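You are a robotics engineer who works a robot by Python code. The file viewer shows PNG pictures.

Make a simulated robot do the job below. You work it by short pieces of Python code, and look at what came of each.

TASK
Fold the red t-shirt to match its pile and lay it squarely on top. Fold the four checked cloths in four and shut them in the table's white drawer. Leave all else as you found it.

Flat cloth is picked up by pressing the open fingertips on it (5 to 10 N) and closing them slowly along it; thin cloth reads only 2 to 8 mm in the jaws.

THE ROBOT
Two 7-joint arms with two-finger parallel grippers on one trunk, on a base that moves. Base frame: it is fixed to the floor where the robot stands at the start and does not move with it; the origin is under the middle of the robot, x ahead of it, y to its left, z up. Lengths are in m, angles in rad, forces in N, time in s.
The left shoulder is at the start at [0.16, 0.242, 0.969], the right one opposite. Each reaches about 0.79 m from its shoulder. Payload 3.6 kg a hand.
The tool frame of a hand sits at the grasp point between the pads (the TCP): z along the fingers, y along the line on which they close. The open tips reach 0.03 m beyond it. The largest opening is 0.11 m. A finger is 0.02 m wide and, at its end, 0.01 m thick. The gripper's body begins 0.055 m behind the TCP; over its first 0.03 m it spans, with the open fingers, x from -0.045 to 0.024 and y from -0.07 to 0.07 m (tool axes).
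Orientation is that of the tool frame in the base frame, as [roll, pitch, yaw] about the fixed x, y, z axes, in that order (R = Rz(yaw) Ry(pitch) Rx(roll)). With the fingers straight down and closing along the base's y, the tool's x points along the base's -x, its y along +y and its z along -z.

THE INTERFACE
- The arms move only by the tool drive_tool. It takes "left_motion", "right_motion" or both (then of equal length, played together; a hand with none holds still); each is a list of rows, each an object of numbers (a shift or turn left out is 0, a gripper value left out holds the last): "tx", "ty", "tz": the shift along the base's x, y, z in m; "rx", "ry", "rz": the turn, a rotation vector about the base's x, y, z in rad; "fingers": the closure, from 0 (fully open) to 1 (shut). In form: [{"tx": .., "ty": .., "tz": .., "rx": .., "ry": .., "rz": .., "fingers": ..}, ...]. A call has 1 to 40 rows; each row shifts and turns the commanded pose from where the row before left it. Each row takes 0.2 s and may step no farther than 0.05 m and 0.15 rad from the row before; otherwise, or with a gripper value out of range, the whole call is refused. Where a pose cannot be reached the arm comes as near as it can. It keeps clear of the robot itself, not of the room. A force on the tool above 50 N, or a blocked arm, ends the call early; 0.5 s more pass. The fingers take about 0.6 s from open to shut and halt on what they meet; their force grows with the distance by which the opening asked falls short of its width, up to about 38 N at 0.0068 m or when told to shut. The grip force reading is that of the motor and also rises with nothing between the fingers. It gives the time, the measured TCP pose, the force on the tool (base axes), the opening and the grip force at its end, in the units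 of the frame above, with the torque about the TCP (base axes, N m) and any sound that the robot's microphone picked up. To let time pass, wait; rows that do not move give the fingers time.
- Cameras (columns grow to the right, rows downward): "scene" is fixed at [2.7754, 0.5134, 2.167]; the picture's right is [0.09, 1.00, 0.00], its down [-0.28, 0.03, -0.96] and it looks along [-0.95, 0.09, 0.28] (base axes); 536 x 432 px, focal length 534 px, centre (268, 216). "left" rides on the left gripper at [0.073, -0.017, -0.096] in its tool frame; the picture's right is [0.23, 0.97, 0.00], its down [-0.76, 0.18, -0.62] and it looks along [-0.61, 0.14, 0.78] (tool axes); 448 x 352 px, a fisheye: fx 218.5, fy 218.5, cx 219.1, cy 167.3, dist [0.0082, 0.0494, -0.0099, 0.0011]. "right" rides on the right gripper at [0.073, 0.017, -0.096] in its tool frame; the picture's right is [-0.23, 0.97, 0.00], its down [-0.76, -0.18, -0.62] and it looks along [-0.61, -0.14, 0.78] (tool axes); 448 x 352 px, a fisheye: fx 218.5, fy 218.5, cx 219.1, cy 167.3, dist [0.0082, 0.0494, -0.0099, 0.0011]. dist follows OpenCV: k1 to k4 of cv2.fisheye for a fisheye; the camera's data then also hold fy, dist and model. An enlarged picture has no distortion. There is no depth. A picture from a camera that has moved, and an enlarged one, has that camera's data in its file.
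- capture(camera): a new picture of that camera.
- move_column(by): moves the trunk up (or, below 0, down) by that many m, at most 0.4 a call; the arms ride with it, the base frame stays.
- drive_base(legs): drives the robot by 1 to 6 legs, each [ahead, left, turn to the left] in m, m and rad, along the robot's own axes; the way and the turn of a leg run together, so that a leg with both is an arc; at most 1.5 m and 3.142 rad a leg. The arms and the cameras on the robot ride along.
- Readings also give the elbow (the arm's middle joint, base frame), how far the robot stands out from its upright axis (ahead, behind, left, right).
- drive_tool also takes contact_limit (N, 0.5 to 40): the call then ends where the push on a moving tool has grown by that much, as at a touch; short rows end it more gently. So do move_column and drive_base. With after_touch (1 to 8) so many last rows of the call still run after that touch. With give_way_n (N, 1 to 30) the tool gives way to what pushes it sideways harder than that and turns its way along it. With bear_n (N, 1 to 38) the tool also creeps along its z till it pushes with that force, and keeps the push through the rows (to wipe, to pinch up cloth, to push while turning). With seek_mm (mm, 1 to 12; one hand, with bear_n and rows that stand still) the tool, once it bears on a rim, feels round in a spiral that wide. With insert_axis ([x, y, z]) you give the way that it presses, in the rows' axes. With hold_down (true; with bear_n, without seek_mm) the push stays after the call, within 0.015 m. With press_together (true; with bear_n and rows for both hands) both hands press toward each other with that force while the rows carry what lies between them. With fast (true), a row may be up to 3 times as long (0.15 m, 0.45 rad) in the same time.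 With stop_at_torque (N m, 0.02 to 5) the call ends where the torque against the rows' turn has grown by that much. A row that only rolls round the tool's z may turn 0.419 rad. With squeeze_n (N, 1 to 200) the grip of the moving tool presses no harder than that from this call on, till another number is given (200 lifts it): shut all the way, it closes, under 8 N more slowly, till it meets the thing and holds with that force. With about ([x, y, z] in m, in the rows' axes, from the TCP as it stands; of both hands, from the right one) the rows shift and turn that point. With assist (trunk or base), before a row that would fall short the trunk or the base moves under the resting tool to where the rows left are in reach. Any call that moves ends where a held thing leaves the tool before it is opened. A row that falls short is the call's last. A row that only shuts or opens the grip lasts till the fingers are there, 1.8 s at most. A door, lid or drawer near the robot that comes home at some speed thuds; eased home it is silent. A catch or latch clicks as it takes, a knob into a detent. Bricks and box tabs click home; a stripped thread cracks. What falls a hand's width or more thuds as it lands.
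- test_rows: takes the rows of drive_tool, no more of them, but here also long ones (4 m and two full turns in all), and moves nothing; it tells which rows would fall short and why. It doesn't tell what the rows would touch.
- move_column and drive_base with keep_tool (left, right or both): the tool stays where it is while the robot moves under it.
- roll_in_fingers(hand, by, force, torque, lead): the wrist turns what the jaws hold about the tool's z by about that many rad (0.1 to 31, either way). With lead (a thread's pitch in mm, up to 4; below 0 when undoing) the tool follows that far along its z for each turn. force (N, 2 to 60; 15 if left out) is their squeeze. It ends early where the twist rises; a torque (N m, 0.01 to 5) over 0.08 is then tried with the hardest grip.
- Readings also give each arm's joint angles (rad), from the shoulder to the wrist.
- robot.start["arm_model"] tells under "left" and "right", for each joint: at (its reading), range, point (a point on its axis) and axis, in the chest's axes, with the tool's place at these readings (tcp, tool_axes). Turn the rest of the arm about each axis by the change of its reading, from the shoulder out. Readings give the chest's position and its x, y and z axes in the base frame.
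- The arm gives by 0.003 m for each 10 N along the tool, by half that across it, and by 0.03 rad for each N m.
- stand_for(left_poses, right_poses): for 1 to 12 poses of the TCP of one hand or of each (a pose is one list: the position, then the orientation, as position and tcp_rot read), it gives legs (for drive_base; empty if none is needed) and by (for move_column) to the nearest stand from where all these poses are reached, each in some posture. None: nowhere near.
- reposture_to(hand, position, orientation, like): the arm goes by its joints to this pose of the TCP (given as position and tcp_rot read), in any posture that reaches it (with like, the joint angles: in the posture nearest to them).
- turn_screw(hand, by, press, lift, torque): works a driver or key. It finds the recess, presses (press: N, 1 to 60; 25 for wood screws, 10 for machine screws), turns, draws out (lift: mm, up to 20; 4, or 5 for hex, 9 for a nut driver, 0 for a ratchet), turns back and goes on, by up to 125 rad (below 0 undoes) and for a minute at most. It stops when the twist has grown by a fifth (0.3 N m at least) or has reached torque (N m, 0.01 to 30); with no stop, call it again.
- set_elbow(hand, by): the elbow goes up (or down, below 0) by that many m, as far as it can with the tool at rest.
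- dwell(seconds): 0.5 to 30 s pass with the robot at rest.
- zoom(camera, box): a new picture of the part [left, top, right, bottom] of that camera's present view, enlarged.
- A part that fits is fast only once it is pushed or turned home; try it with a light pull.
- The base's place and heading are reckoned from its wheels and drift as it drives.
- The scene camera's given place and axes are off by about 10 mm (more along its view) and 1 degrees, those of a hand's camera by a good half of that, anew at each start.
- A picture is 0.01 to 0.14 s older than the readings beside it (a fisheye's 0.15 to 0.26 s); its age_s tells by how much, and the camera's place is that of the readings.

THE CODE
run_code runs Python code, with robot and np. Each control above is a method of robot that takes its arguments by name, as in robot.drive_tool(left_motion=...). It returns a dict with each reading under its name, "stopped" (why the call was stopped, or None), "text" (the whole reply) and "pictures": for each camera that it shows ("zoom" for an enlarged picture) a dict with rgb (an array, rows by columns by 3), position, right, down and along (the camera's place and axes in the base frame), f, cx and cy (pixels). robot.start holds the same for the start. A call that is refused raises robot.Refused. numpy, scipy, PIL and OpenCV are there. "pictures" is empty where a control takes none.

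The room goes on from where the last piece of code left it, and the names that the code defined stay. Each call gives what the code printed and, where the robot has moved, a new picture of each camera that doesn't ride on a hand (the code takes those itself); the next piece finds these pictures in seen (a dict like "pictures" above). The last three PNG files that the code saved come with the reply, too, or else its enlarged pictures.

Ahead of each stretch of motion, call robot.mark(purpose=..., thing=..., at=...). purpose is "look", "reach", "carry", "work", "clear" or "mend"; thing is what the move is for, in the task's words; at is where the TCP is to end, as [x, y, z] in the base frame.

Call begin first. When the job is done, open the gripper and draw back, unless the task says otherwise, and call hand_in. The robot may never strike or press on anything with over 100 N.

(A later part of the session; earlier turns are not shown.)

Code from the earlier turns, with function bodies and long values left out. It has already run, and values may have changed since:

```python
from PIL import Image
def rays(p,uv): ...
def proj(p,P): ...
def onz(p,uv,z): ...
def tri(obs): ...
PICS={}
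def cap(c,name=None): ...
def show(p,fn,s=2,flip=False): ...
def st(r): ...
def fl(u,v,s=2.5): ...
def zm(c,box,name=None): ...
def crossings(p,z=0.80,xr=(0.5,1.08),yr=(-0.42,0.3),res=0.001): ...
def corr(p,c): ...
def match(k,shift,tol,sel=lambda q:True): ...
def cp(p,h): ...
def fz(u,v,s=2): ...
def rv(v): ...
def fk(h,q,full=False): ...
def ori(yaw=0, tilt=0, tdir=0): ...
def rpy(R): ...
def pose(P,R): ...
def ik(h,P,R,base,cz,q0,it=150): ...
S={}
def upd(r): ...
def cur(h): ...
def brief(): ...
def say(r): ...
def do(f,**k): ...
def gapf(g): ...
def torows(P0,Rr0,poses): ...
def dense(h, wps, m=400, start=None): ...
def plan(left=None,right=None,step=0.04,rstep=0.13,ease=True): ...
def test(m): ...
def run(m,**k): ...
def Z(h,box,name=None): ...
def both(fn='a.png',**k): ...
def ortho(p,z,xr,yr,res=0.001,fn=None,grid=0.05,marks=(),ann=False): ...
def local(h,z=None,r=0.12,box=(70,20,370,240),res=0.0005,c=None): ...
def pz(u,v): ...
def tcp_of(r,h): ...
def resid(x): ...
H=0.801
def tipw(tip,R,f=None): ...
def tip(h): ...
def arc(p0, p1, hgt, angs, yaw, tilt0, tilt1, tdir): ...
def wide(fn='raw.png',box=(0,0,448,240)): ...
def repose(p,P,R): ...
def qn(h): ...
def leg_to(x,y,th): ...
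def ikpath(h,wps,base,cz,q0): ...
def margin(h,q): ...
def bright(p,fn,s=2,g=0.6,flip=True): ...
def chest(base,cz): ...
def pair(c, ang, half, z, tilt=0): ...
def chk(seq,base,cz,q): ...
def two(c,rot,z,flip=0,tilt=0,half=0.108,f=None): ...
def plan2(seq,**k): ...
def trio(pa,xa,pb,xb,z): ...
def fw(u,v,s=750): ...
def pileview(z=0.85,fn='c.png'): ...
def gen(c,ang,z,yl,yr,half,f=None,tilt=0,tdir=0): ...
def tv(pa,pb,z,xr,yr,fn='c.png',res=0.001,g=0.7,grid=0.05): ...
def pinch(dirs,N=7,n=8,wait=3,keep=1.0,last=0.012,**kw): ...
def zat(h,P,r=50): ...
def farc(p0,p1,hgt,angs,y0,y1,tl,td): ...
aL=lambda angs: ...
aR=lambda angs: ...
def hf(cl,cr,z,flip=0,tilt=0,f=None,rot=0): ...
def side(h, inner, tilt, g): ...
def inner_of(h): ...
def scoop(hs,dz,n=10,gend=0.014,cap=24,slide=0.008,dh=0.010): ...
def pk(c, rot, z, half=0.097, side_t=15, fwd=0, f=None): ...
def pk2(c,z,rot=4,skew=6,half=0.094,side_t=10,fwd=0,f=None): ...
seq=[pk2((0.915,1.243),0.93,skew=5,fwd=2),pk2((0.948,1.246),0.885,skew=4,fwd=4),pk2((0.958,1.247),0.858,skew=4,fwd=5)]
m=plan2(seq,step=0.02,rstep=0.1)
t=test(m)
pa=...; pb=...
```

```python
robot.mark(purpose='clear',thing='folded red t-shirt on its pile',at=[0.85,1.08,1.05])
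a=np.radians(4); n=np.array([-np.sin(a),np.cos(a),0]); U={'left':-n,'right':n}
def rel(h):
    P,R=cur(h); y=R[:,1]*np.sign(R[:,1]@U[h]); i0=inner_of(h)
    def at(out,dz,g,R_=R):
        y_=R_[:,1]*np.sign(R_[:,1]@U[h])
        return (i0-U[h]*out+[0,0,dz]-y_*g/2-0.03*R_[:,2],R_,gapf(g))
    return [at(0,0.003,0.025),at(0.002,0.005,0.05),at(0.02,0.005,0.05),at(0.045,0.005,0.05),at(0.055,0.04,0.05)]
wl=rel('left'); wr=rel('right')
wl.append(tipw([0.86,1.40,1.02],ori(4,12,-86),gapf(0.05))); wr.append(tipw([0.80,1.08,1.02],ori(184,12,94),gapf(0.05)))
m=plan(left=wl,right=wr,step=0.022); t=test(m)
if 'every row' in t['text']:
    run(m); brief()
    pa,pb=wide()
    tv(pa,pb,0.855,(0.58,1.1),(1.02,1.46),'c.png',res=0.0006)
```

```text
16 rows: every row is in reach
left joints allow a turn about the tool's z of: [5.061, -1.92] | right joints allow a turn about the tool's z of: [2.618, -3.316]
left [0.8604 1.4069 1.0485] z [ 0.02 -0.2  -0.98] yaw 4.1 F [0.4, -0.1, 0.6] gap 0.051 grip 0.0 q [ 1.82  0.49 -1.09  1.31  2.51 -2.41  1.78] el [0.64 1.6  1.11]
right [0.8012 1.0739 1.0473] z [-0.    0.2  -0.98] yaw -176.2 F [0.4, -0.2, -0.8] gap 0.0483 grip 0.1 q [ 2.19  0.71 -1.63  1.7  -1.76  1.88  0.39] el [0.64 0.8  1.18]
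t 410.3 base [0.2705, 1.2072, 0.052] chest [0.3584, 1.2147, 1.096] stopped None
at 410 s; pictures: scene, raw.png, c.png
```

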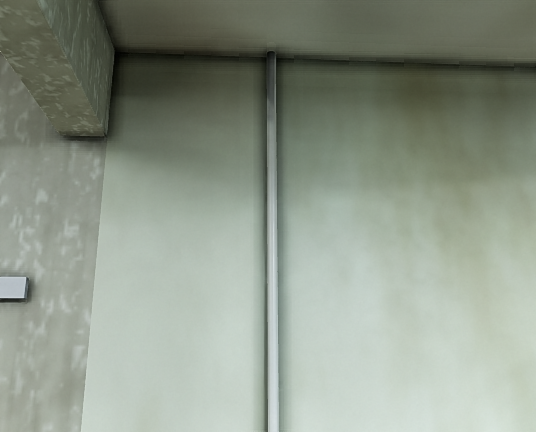

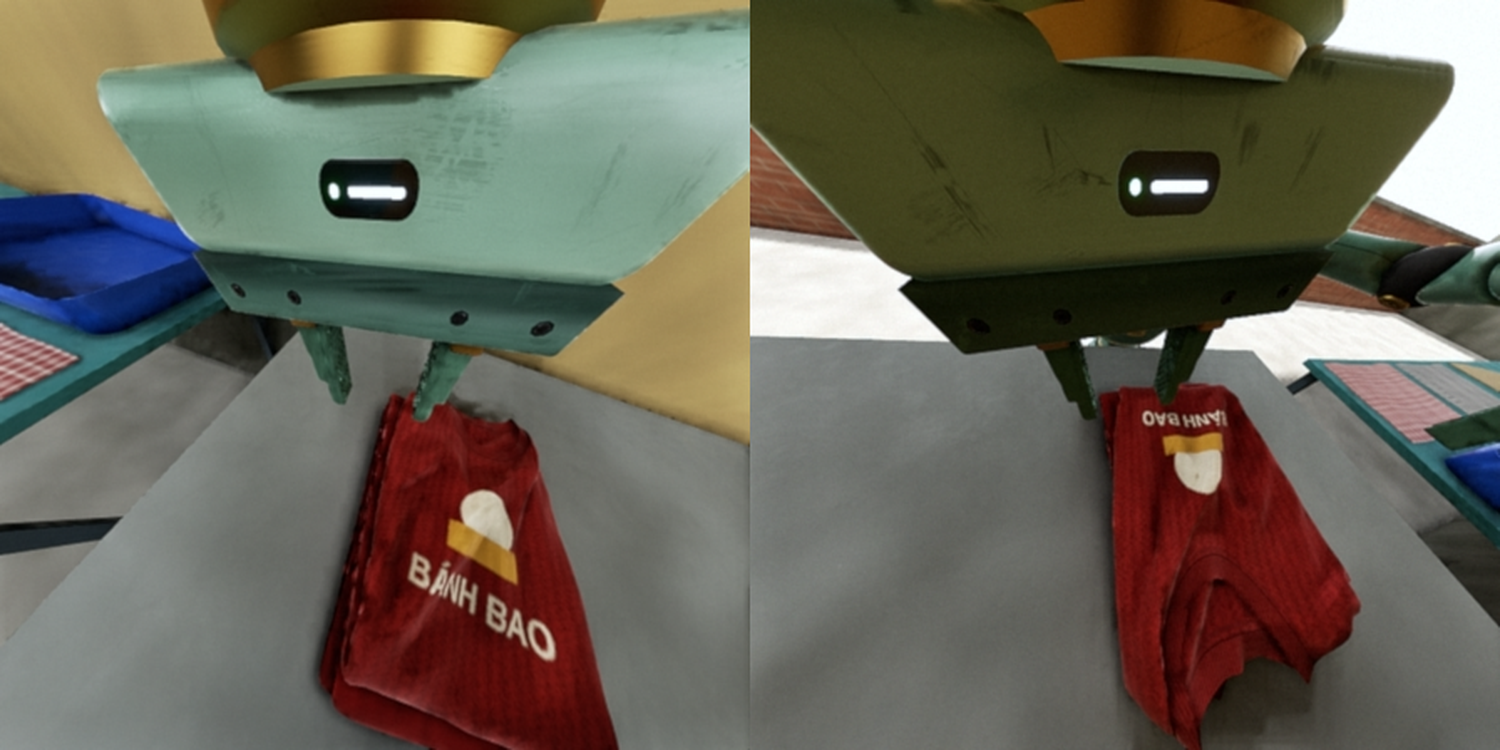

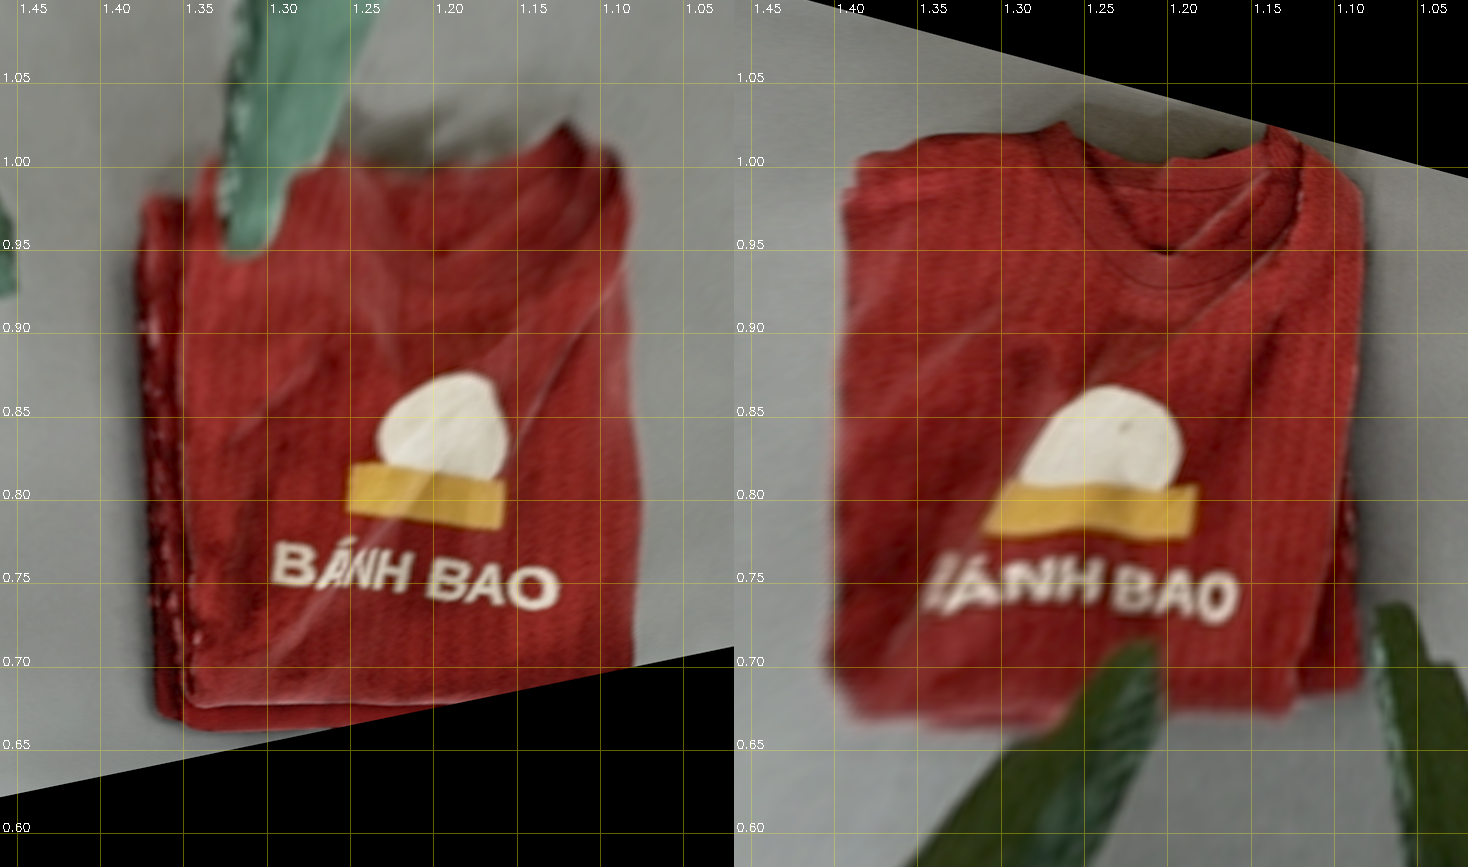

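```python
robot.mark(purpose='mend',thing='folded red t-shirt: square it on the pile',at=[0.935,1.34,0.89])
Rl=ori(4,0,0)
m=plan(left=[tipw([0.94,1.305,0.92],Rl,gapf(0.025)),tipw([0.952,1.298,0.872],Rl,gapf(0.025))],step=0.03); t=test(m)
if 'every row' in t['text']:
    run(m)
    do('drive_tool',left_motion=[{}]*3,bear_n=2); brief()
    do('drive_tool',left_motion=[{'tx':-0.003,'ty':0.008}]*5,bear_n=2); brief()
    pa,pb=wide()
    tv(pa,pb,0.86,(0.58,1.1),(1.02,1.46),'c.png',res=0.0006)
```

```text
9 rows: left hand would fall short: row 8 (row 8: the arm is stretched; short by 0.01 m and 0.0 rad; the last pose is in reach with the trunk moved by -0.05 m; with assist the robot looks for a place from which the rows are in reach)
at 410 s; pictures: scene
```

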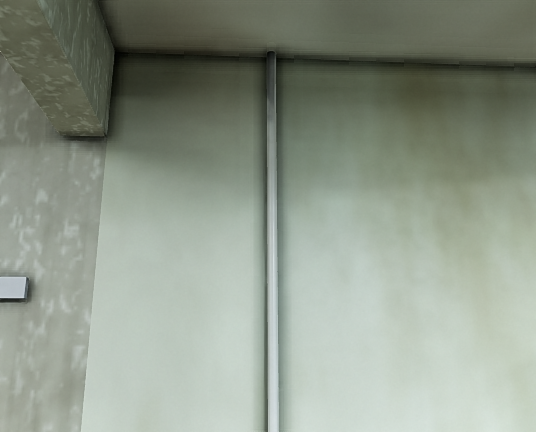

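```python
Rl=ori(4,10,4)
m=plan(left=[tipw([0.94,1.305,0.92],Rl,gapf(0.025)),tipw([0.952,1.298,0.872],Rl,gapf(0.025))],step=0.03); t=test(m)
if 'every row' in t['text']:
    run(m)
    do('drive_tool',left_motion=[{}]*3,bear_n=2); brief()
    do('drive_tool',left_motion=[{'tx':-0.003,'ty':0.008}]*5,bear_n=2); brief()
    pa,pb=wide()
    tv(pa,pb,0.86,(0.58,1.1),(1.02,1.46),'c.png',res=0.0006)
```

```text
9 rows: every row is in reach
left joints allow a turn about the tool's z of: [4.363, -1.571]
left joints allow a turn about the tool's z of: [4.363, -1.571]
left [0.9467 1.2969 0.8998] z [ 0.17  0.02 -0.99] yaw 3.9 F [0.5, -0.2, 0.3] gap 0.025 grip 0.0 q [ 1.61  0.   -1.08  0.82  1.63 -2.03  1.39] el [0.67 1.45 1.04]
right [0.801  1.0744 1.047 ] z [-0.    0.2  -0.98] yaw -176.1 F [0.8, 0.1, -0.6] gap 0.0483 grip 0.1 q [ 2.19  0.71 -1.63  1.7  -1.76  1.88  0.39] el [0.64 0.8  1.18]
t 413.4 base [0.2705, 1.2072, 0.052] chest [0.3581, 1.2146, 1.0964] stopped None
left joints allow a turn about the tool's z of: [4.363, -1.571]
left [0.9327 1.3375 0.8955] z [ 0.17  0.02 -0.99] yaw 3.9 F [0.8, -0.1, 0.2] gap 0.025 grip 0.0 q [ 1.55  0.16 -1.07  1.04  1.69 -2.09  1.46] el [0.67 1.5  1.02]
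right [0.8011 1.0745 1.047 ] z [-0.    0.2  -0.98] yaw -176.1 F [0.5, 0.0, -0.4] gap 0.0483 grip 0.0 q [ 2.19  0.71 -1.63  1.7  -1.76  1.88  0.39] el [0.64 0.8  1.18]
t 414.9 base [0.2705, 1.2072, 0.052] chest [0.3581, 1.2147, 1.0964] stopped None
at 415 s; pictures: scene, raw.png, c.png
```

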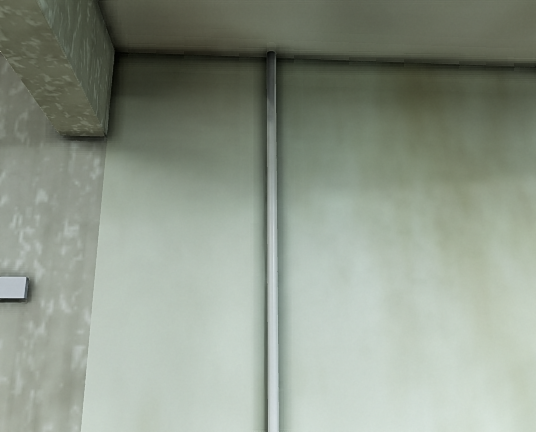

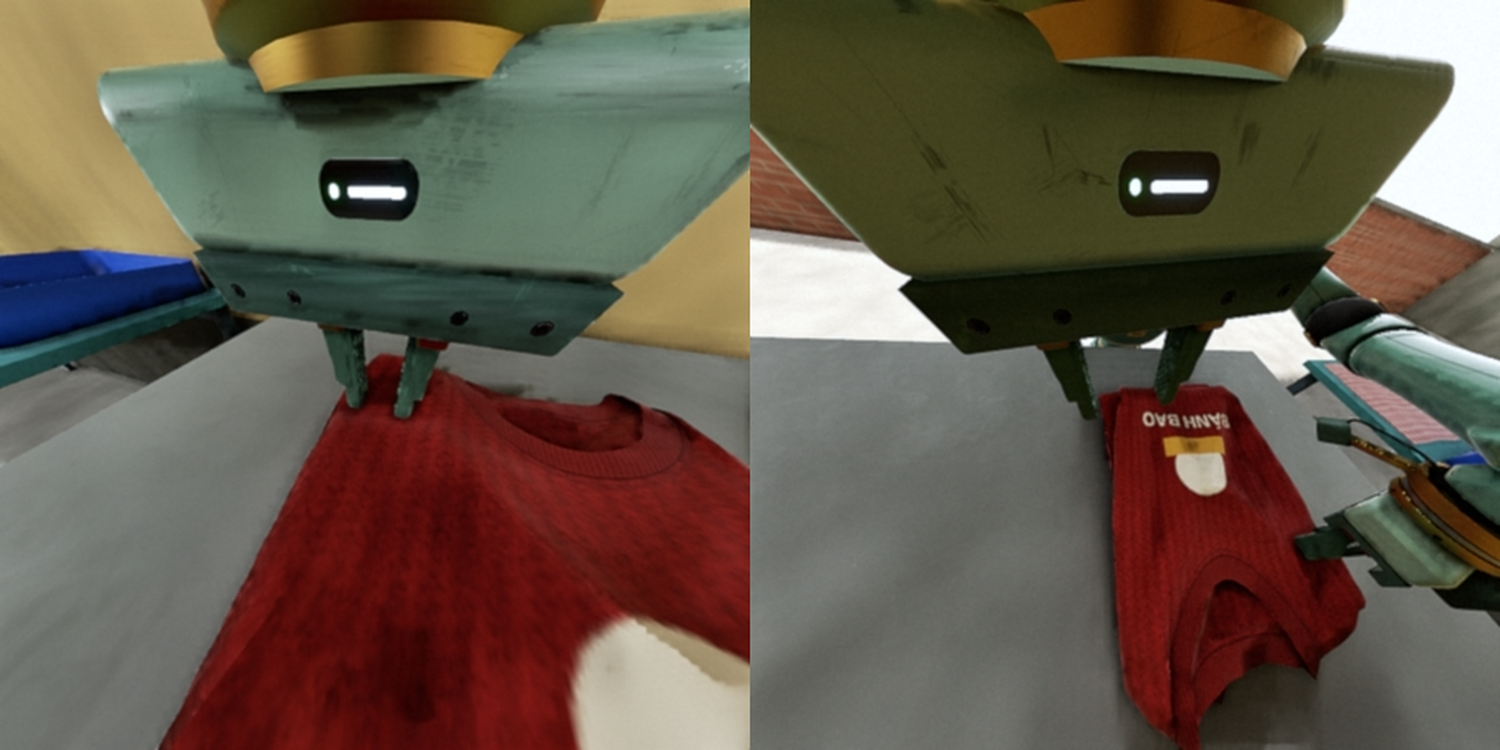

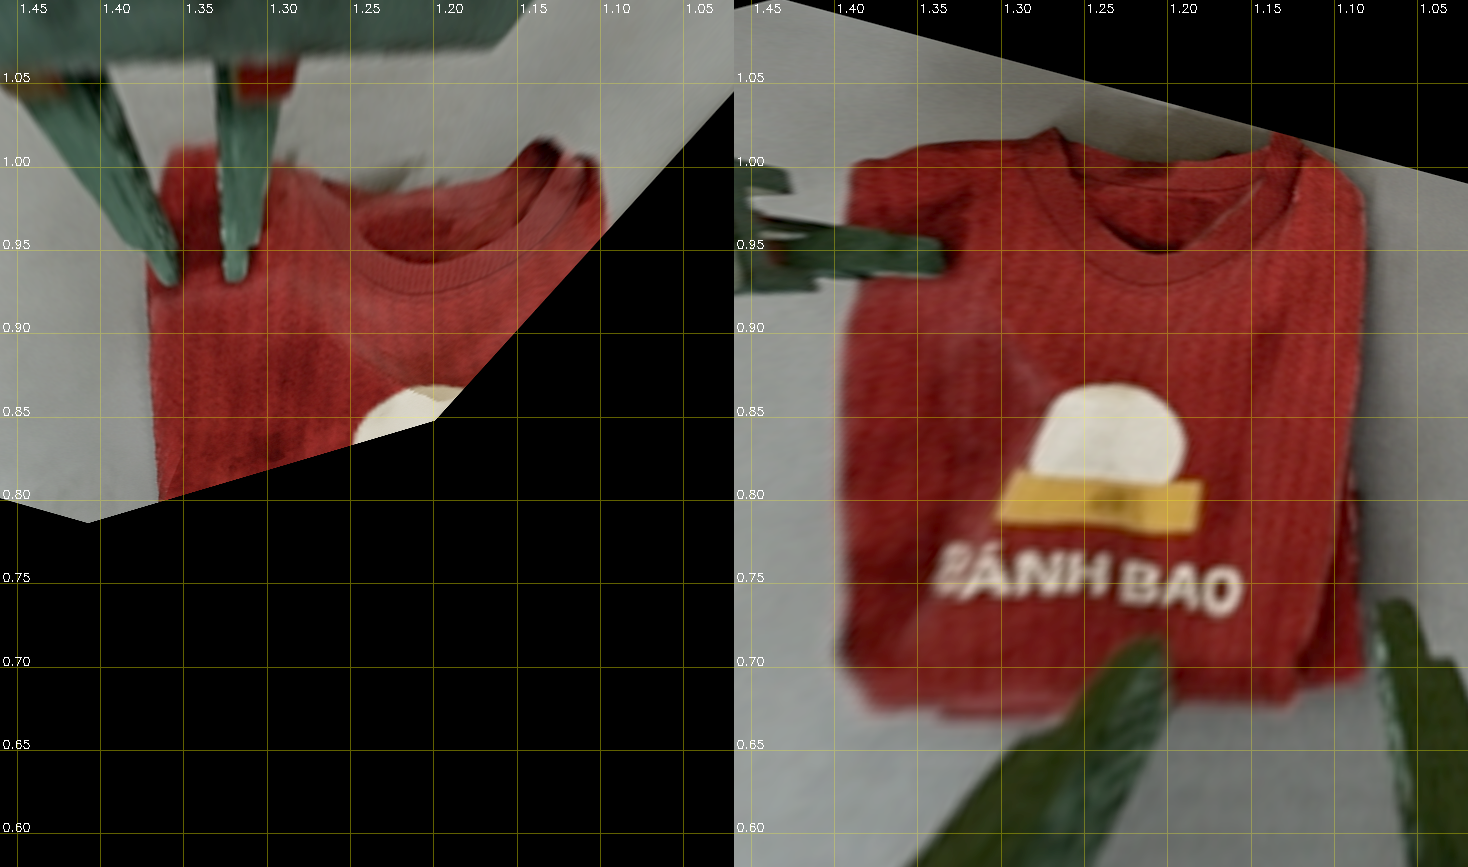

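```python
do('drive_tool',left_motion=[{'tz':-0.004},{'tz':-0.003},{},{},{}],bear_n=3); brief()
do('drive_tool',left_motion=[{'tx':-0.003,'ty':0.0045}]*4,bear_n=2); brief()
pa,pb=wide()
tv(pa,pb,0.86,(0.58,1.1),(1.02,1.46),'c.png',res=0.0006)
```

```text
left joints allow a turn about the tool's z of: [4.363, -1.571]
left [0.9333 1.3374 0.8856] z [ 0.17  0.02 -0.99] yaw 3.9 F [0.5, -0.6, 1.9] gap 0.025 grip 0.0 q [ 1.54  0.16 -1.07  1.04  1.67 -2.07  1.45] el [0.67 1.5  1.02]
right [0.8009 1.0743 1.047 ] z [-0.    0.2  -0.98] yaw -176.1 F [0.3, -0.2, -0.4] gap 0.0483 grip 0.1 q [ 2.19  0.71 -1.63  1.7  -1.76  1.88  0.39] el [0.64 0.8  1.18]
t 416.2 base [0.2705, 1.2072, 0.052] chest [0.3579, 1.2145, 1.0965] stopped None
left joints allow a turn about the tool's z of: [4.363, -1.571]
left [0.9215 1.3551 0.8838] z [ 0.17  0.02 -0.99] yaw 3.9 F [1.4, -0.9, 1.1] gap 0.0251 grip 0.4 q [ 1.51  0.24 -1.07  1.15  1.7  -2.1   1.49] el [0.66 1.52 1.01]
right [0.801  1.0742 1.047 ] z [-0.    0.2  -0.98] yaw -176.1 F [0.4, -0.4, -0.6] gap 0.0483 grip 0.1 q [ 2.19  0.71 -1.63  1.7  -1.76  1.88  0.39] el [0.64 0.8  1.18]
t 417.6 base [0.2705, 1.2072, 0.052] chest [0.358, 1.2145, 1.0965] stopped None
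at 418 s; pictures: scene, raw.png, c.png
```

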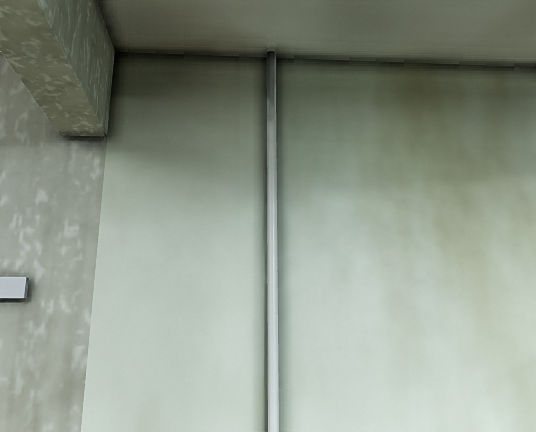

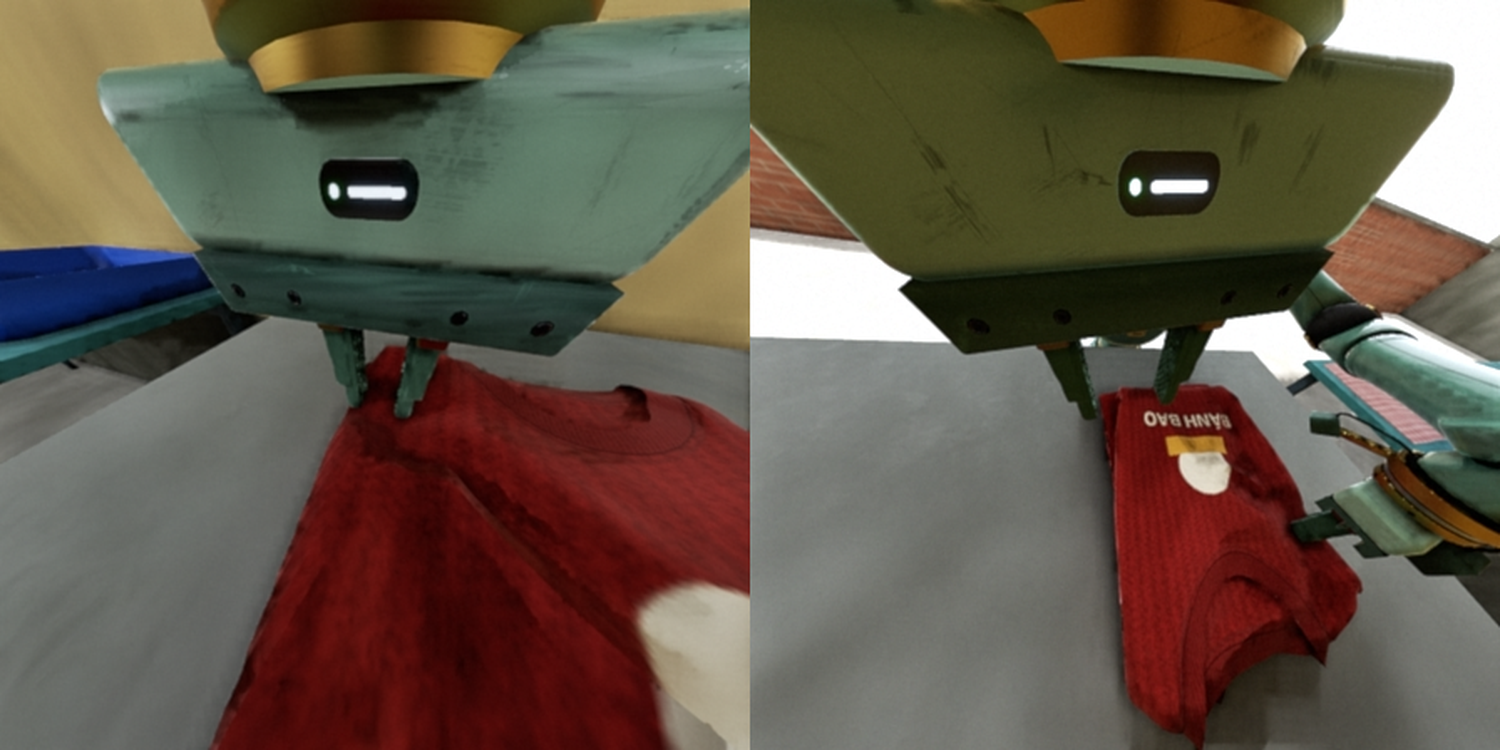

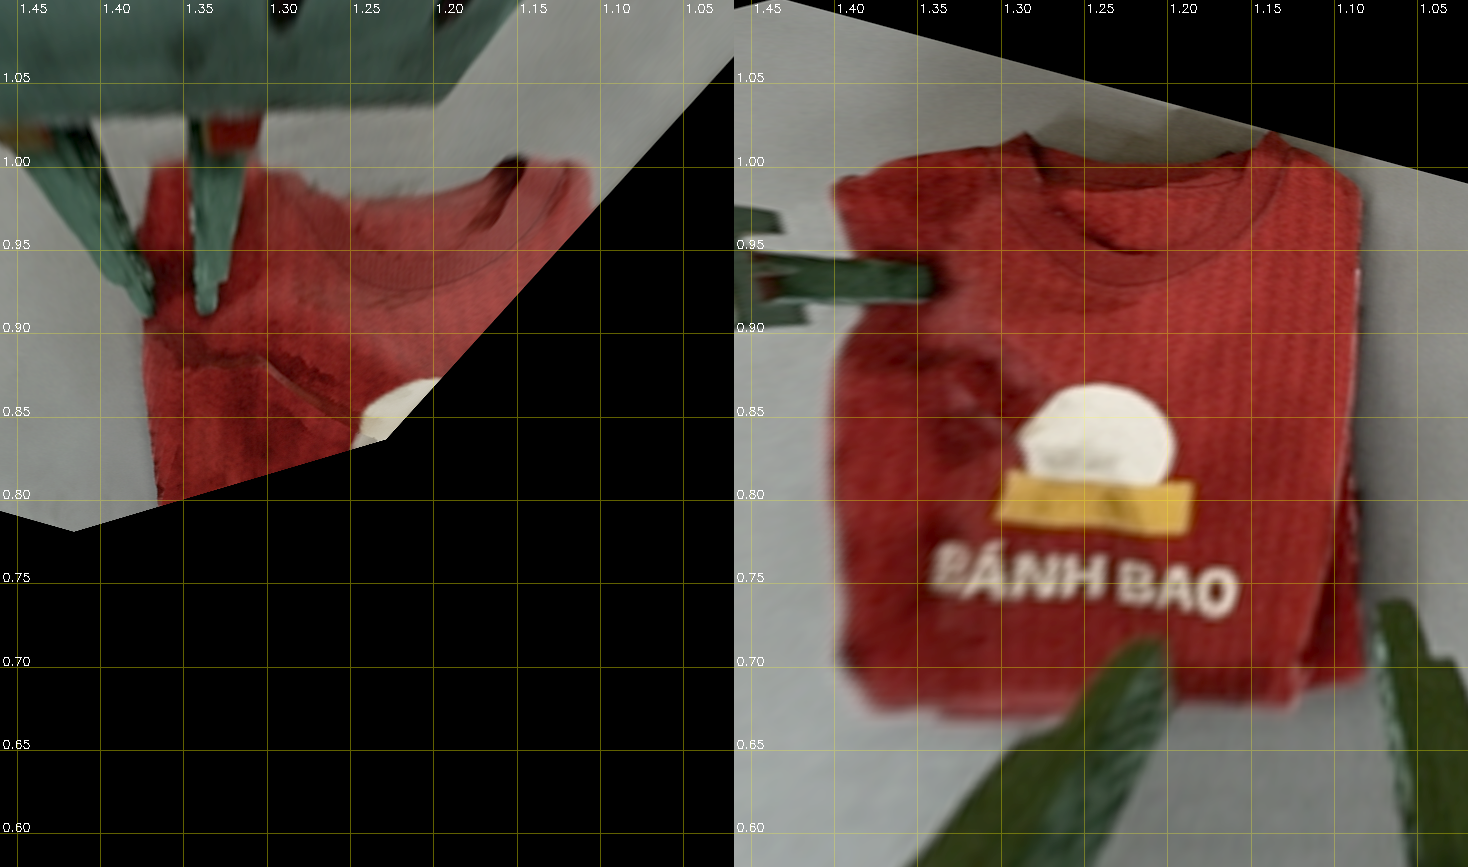

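```python
robot.mark(purpose='work',thing='folded red t-shirt: smooth its lower corner',at=[0.715,1.15,0.89])
Rr=ori(184,0,0)
m=plan(right=[tipw([0.725,1.175,0.92],Rr,gapf(0.025)),tipw([0.715,1.18,0.868],Rr,gapf(0.025))],step=0.03); t=test(m)
if 'every row' in t['text']:
    run(m)
    do('drive_tool',right_motion=[{'tz':-0.003},{},{},{}],bear_n=3); brief()
    do('drive_tool',right_motion=[{'ty':-0.0055}]*5,bear_n=2.5); brief()
    robot.mark(purpose='clear',thing='folded red t-shirt on its pile',at=[0.80,1.07,1.05])
    Lt=tip('left'); Rt=tip('right')
    m=plan(left=[tipw(Lt+[0,0,0.05],cur('left')[1]),tipw([0.80,1.40,1.03],ori(4,10,-86),gapf(0.04))],right=[tipw(Rt+[0,0,0.05],Rr),tipw([0.80,1.07,1.03],ori(184,10,94),gapf(0.04))],step=0.035)
    t=test(m)
    if 'every row' in t['text']:
        run(m); brief()
        pa,pb=wide()
        tv(pa,pb,0.86,(0.58,1.1),(1.02,1.46),'c.png',res=0.0006)
```

```text
9 rows: every row is in reach
right joints allow a turn about the tool's z of: [2.443, -4.014]
right joints allow a turn about the tool's z of: [2.443, -4.014]
left [0.9214 1.3553 0.8838] z [ 0.17  0.02 -0.99] yaw 4.0 F [1.3, -0.7, 1.2] gap 0.0251 grip 0.0 q [ 1.51  0.24 -1.07  1.15  1.7  -2.1   1.49] el [0.66 1.52 1.01]
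right [0.7144 1.1795 0.8911] z [-0.  0. -1.] yaw -176.1 F [0.5, -0.5, 0.0] gap 0.0245 grip 0.0 q [ 1.94  0.4  -1.74  1.96 -2.02  1.7   1.  ] el [0.69 0.89 1.12]
t 421.0 base [0.2705, 1.2072, 0.052] chest [0.358, 1.2146, 1.0965] stopped None
right joints allow a turn about the tool's z of: [2.443, -4.014]
left [0.9214 1.3554 0.8838] z [ 0.17  0.02 -0.99] yaw 4.0 F [1.2, -0.9, 1.1] gap 0.0251 grip 0.7 q [ 1.51  0.24 -1.07  1.15  1.7  -2.1   1.49] el [0.66 1.52 1.01]
right [0.7149 1.1522 0.8871] z [-0.    0.01 -1.  ] yaw -176.1 F [0.3, 0.7, 0.1] gap 0.0245 grip 0.0 q [ 1.94  0.49 -1.76  2.01 -2.04  1.68  0.98] el [0.68 0.87 1.12]
t 422.4 base [0.2705, 1.2072, 0.052] chest [0.3579, 1.2147, 1.0965] stopped None
8 rows: every row is in reach
left joints allow a turn about the tool's z of: [5.236, -1.745] | right joints allow a turn about the tool's z of: [3.142, -3.316]
left [0.7991 1.4051 1.06  ] z [ 0.01 -0.17 -0.99] yaw 4.2 F [0.6, 0.2, 0.7] gap 0.0398 grip 0.0 q [ 1.89  0.63 -1.16  1.6   2.64 -2.38  1.96] el [0.62 1.63 1.12]
right [0.8008 1.0647 1.06  ] z [-0.02  0.17 -0.99] yaw -175.8 F [0.8, 0.0, 0.1] gap 0.0397 grip 0.2 q [ 2.24  0.71 -1.65  1.67 -1.76  1.94  0.33] el [0.63 0.8  1.19]
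t 424.5 base [0.2705, 1.2072, 0.052] chest [0.3584, 1.2147, 1.0948] stopped None
at 424 s; pictures: scene, raw.png, c.png
```

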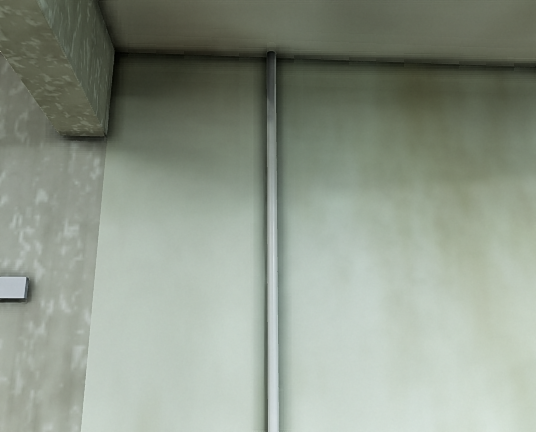

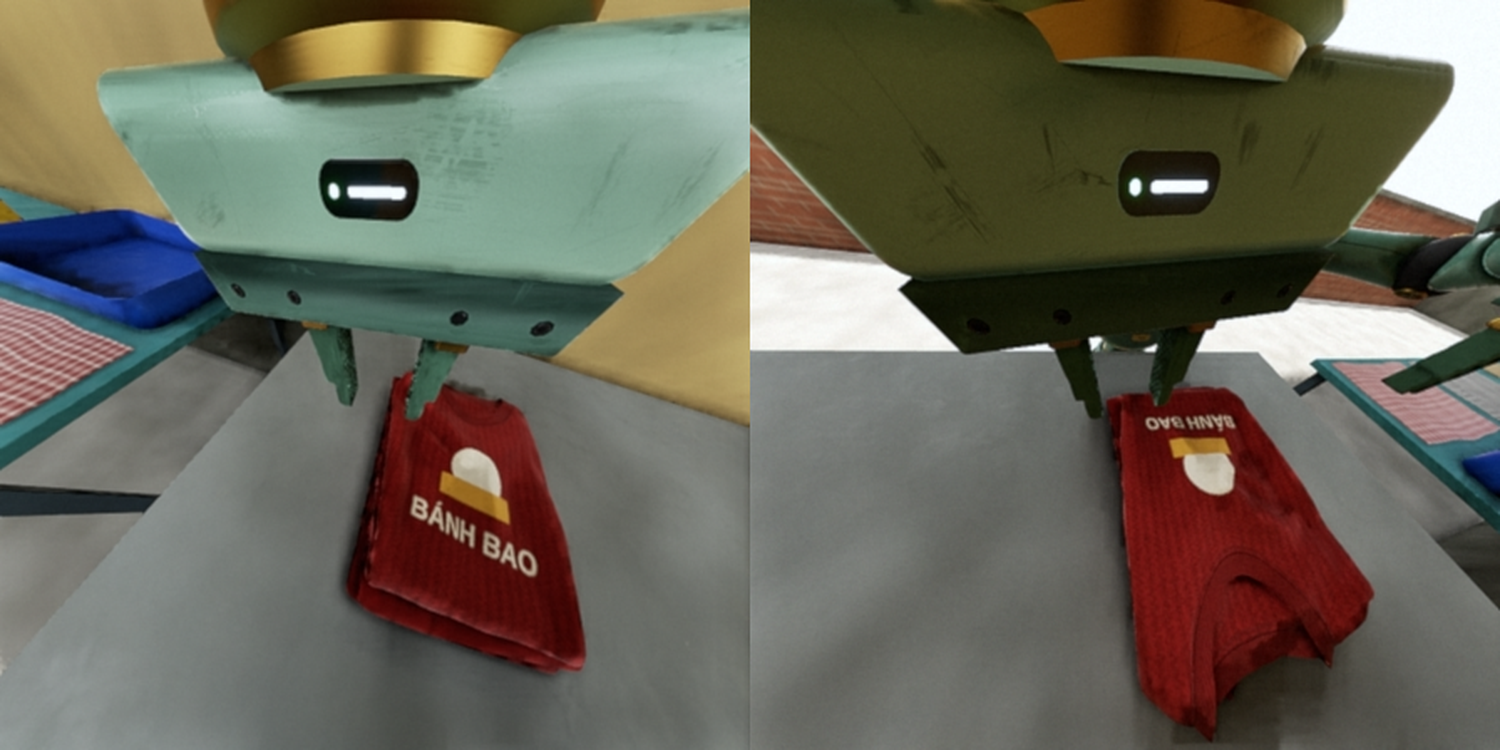

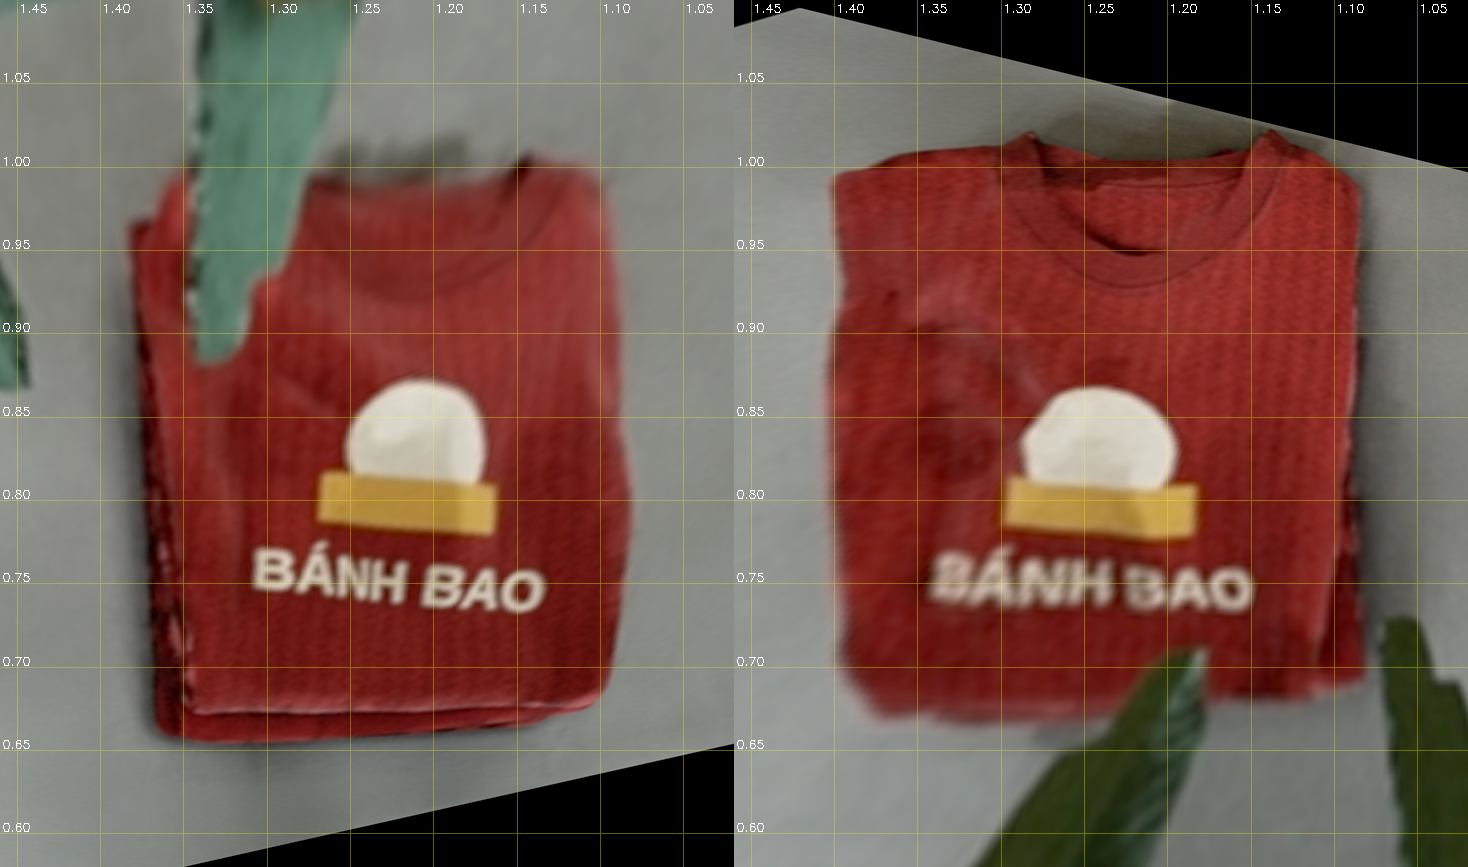

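```python
PICS['pile_done']=(pa,pb)
robot.mark(purpose='reach',thing='blue checked cloth, its two right corners',at=[0.82,0.0,0.84])
do('drive_base',legs=[leg_to(0.22,-0.06,0.5)])
brief()
pa,pb=wide()
tv(pa,pb,H+0.002,(0.4,1.3),(-0.5,0.4),'c.png',res=0.0012)
```

```text
left [0.6044 0.3526 1.0598] z [ 0.09 -0.15 -0.99] yaw 31.0 F [0.4, 0.2, 0.5] gap 0.0398 grip 0.0 q [ 1.89  0.63 -1.16  1.6   2.64 -2.38  1.96] el [0.35 0.48 1.12]
right [0.7583 0.0497 1.0592] z [-0.09  0.14 -0.99] yaw -149.1 F [0.7, -0.6, 0.2] gap 0.0397 grip 0.1 q [ 2.24  0.71 -1.66  1.67 -1.76  1.94  0.33] el [ 0.73 -0.26  1.19]
t 432.3 base [0.222, -0.0624, 0.516] chest [0.2963, -0.0156, 1.0947] stopped None
at 432 s; pictures: scene, raw.png, c.png
```

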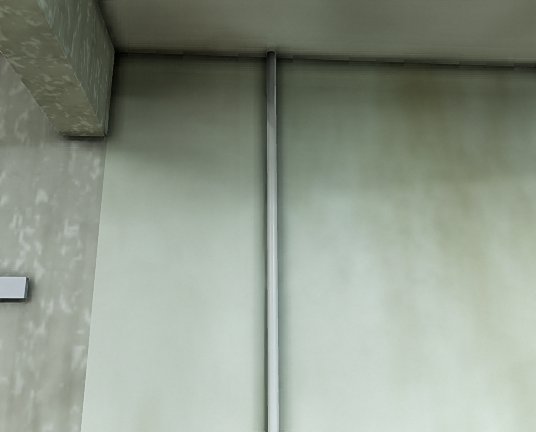

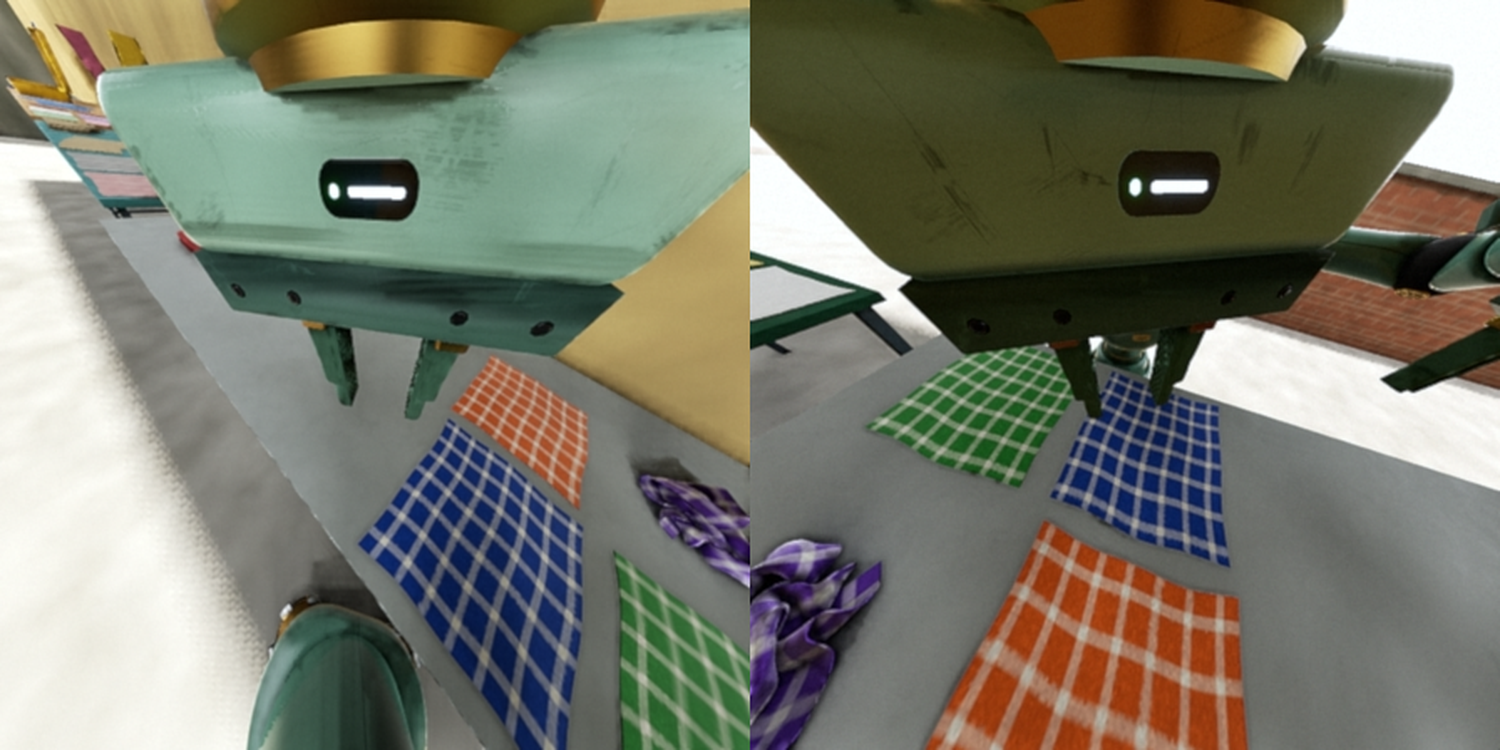

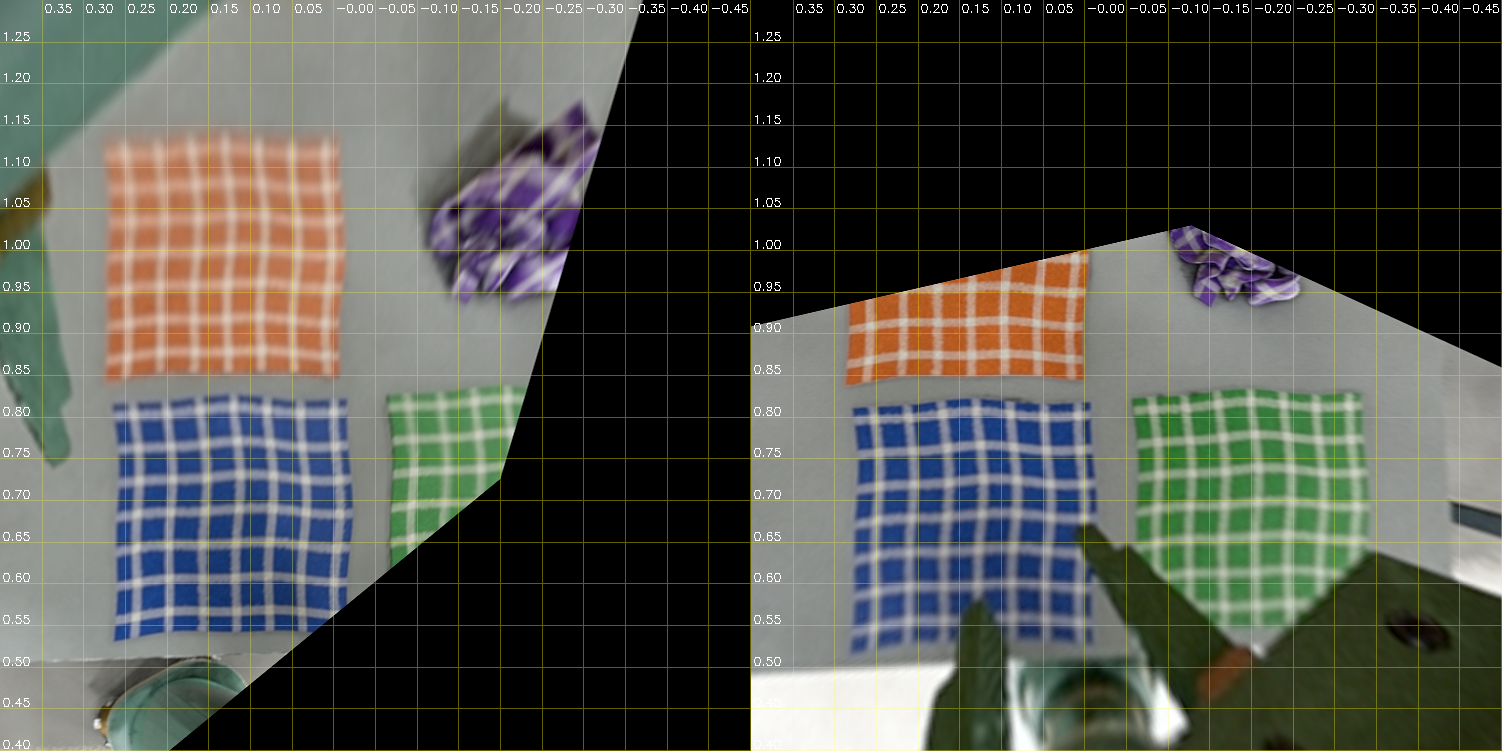

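```python
s=hf((0.563,0.011),(0.797,0.012),H+0.035,f=gapf(0.035))
s0=hf((0.575,0.12),(0.785,0.03),H+0.13,f=gapf(0.035),flip=0.25)
m=plan2([s0,s]); t=test(m)
if 'every row' in t['text']:
    run(m); brief()
    both('a.png',z=H+0.002,r=0.08,res=0.0004)
```

```text
13 rows: every row is in reach
left joints allow a turn about the tool's z of: [4.712, -2.443] | right joints allow a turn about the tool's z of: [3.316, -3.142]
left [0.5631 0.0109 0.866 ] z [ 0.  0. -1.] yaw -44.9 F [0.2, 0.5, 0.3] gap 0.037 grip 0.1 q [ 1.41 -0.16 -1.39  1.8   2.14 -2.42  1.49] el [0.48 0.28 0.98]
right [0.7971 0.0125 0.8659] z [-0.  0. -1.] yaw -135.1 F [0.3, 0.0, -0.7] gap 0.0366 grip 0.1 q [ 1.94  0.77 -1.85  1.74 -2.    1.63  0.2 ] el [ 0.74 -0.27  1.11]
t 435.3 base [0.222, -0.0622, 0.516] chest [0.2964, -0.0153, 1.0948] stopped None
at 435 s; pictures: scene, a.png, raw.png
```

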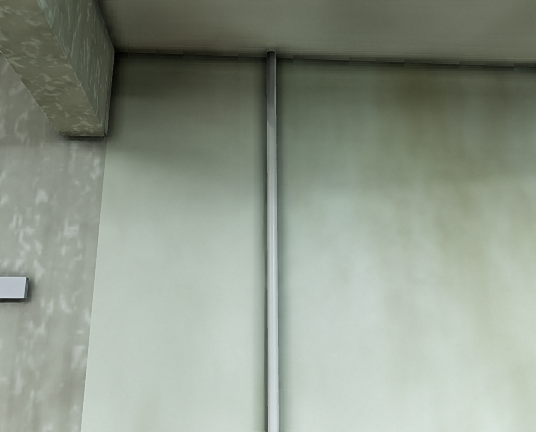

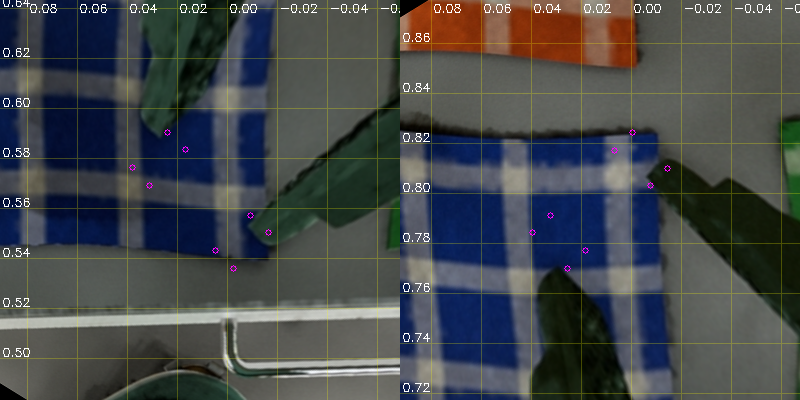

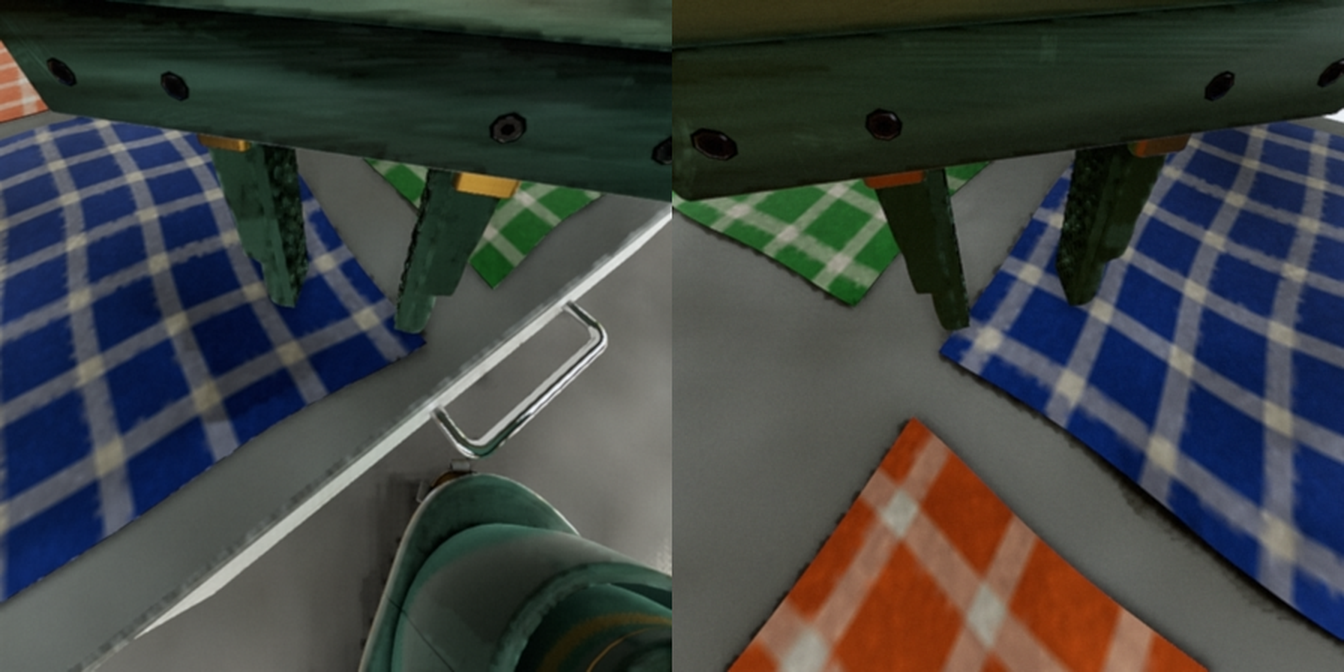

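```python
PICS['handleA']=Z('left',(0,0,448,240))
s=hf((0.563,0.008),(0.799,0.021),H+0.007,f=gapf(0.035))
run(plan2([s],step=0.02))
pinch({'left':None,'right':None},N=6,n=7,wait=2)
brief()
if min(S['left_finger_gap'],S['right_finger_gap'])>0.001:
    robot.mark(purpose='work',thing='blue checked cloth: fold it in half',at=[0.795,0.25,0.845])
    seq=[hf((0.561,0.012),(0.801,0.024),H+0.035,0.1),hf((0.556,0.055),(0.803,0.066),H+0.08,0.4)]
    m=plan2(seq,step=0.03); t=test(m)
    if 'every row' in t['text']:
        run(m); brief()
        pa,pb=wide()
```

```text
left joints allow a turn about the tool's z of: [4.712, -1.745] | right joints allow a turn about the tool's z of: [3.142, -3.316]
left joints allow a turn about the tool's z of: [4.538, -1.745] | right joints allow a turn about the tool's z of: [3.142, -3.316]
left [0.5627 0.0077 0.8341] z [-0.01 -0.01 -1.  ] yaw -45.0 F [0.3, -1.1, 6.4] gap 0.0 grip 29.6 q [ 1.32 -0.15 -1.41  1.78  2.02 -2.39  1.42] el [0.46 0.27 0.95]
right [0.7987 0.0208 0.8362] z [ 0. -0. -1.] yaw -134.9 F [-0.7, -1.3, 7.6] gap 0.0 grip 29.3 q [ 1.87  0.73 -1.86  1.7  -2.02  1.58  0.22] el [ 0.74 -0.25  1.1 ]
t 439.3 base [0.222, -0.0623, 0.516] chest [0.2955, -0.0159, 1.0949] stopped None
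at 439 s; pictures: scene, 632_zoom.png
```

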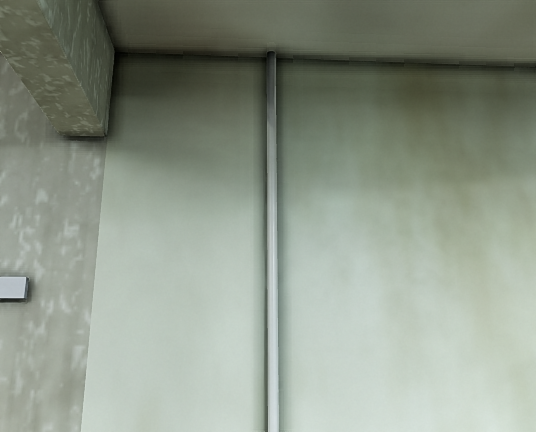

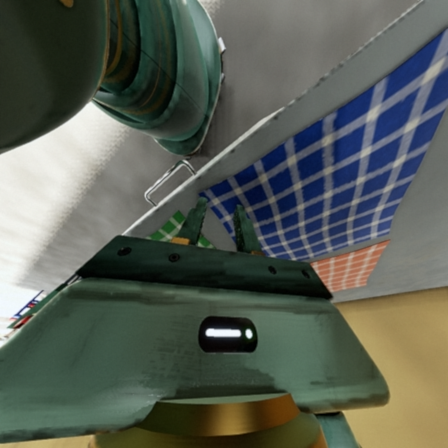

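```python
both('a.png',z=H+0.002,r=0.08,res=0.0004)
p=zat('left',tip('left'),r=40); p2=zat('right',tip('right'),r=40)
Image.fromarray((255*(np.hstack([p['rgb'][::-1,::-1],p2['rgb'][::-1,::-1]])/255.)**0.6).astype(np.uint8)).resize((1400,700),Image.LANCZOS).save('b.png')
```

```text
at 439 s; pictures: a.png, raw.png, b.png
```

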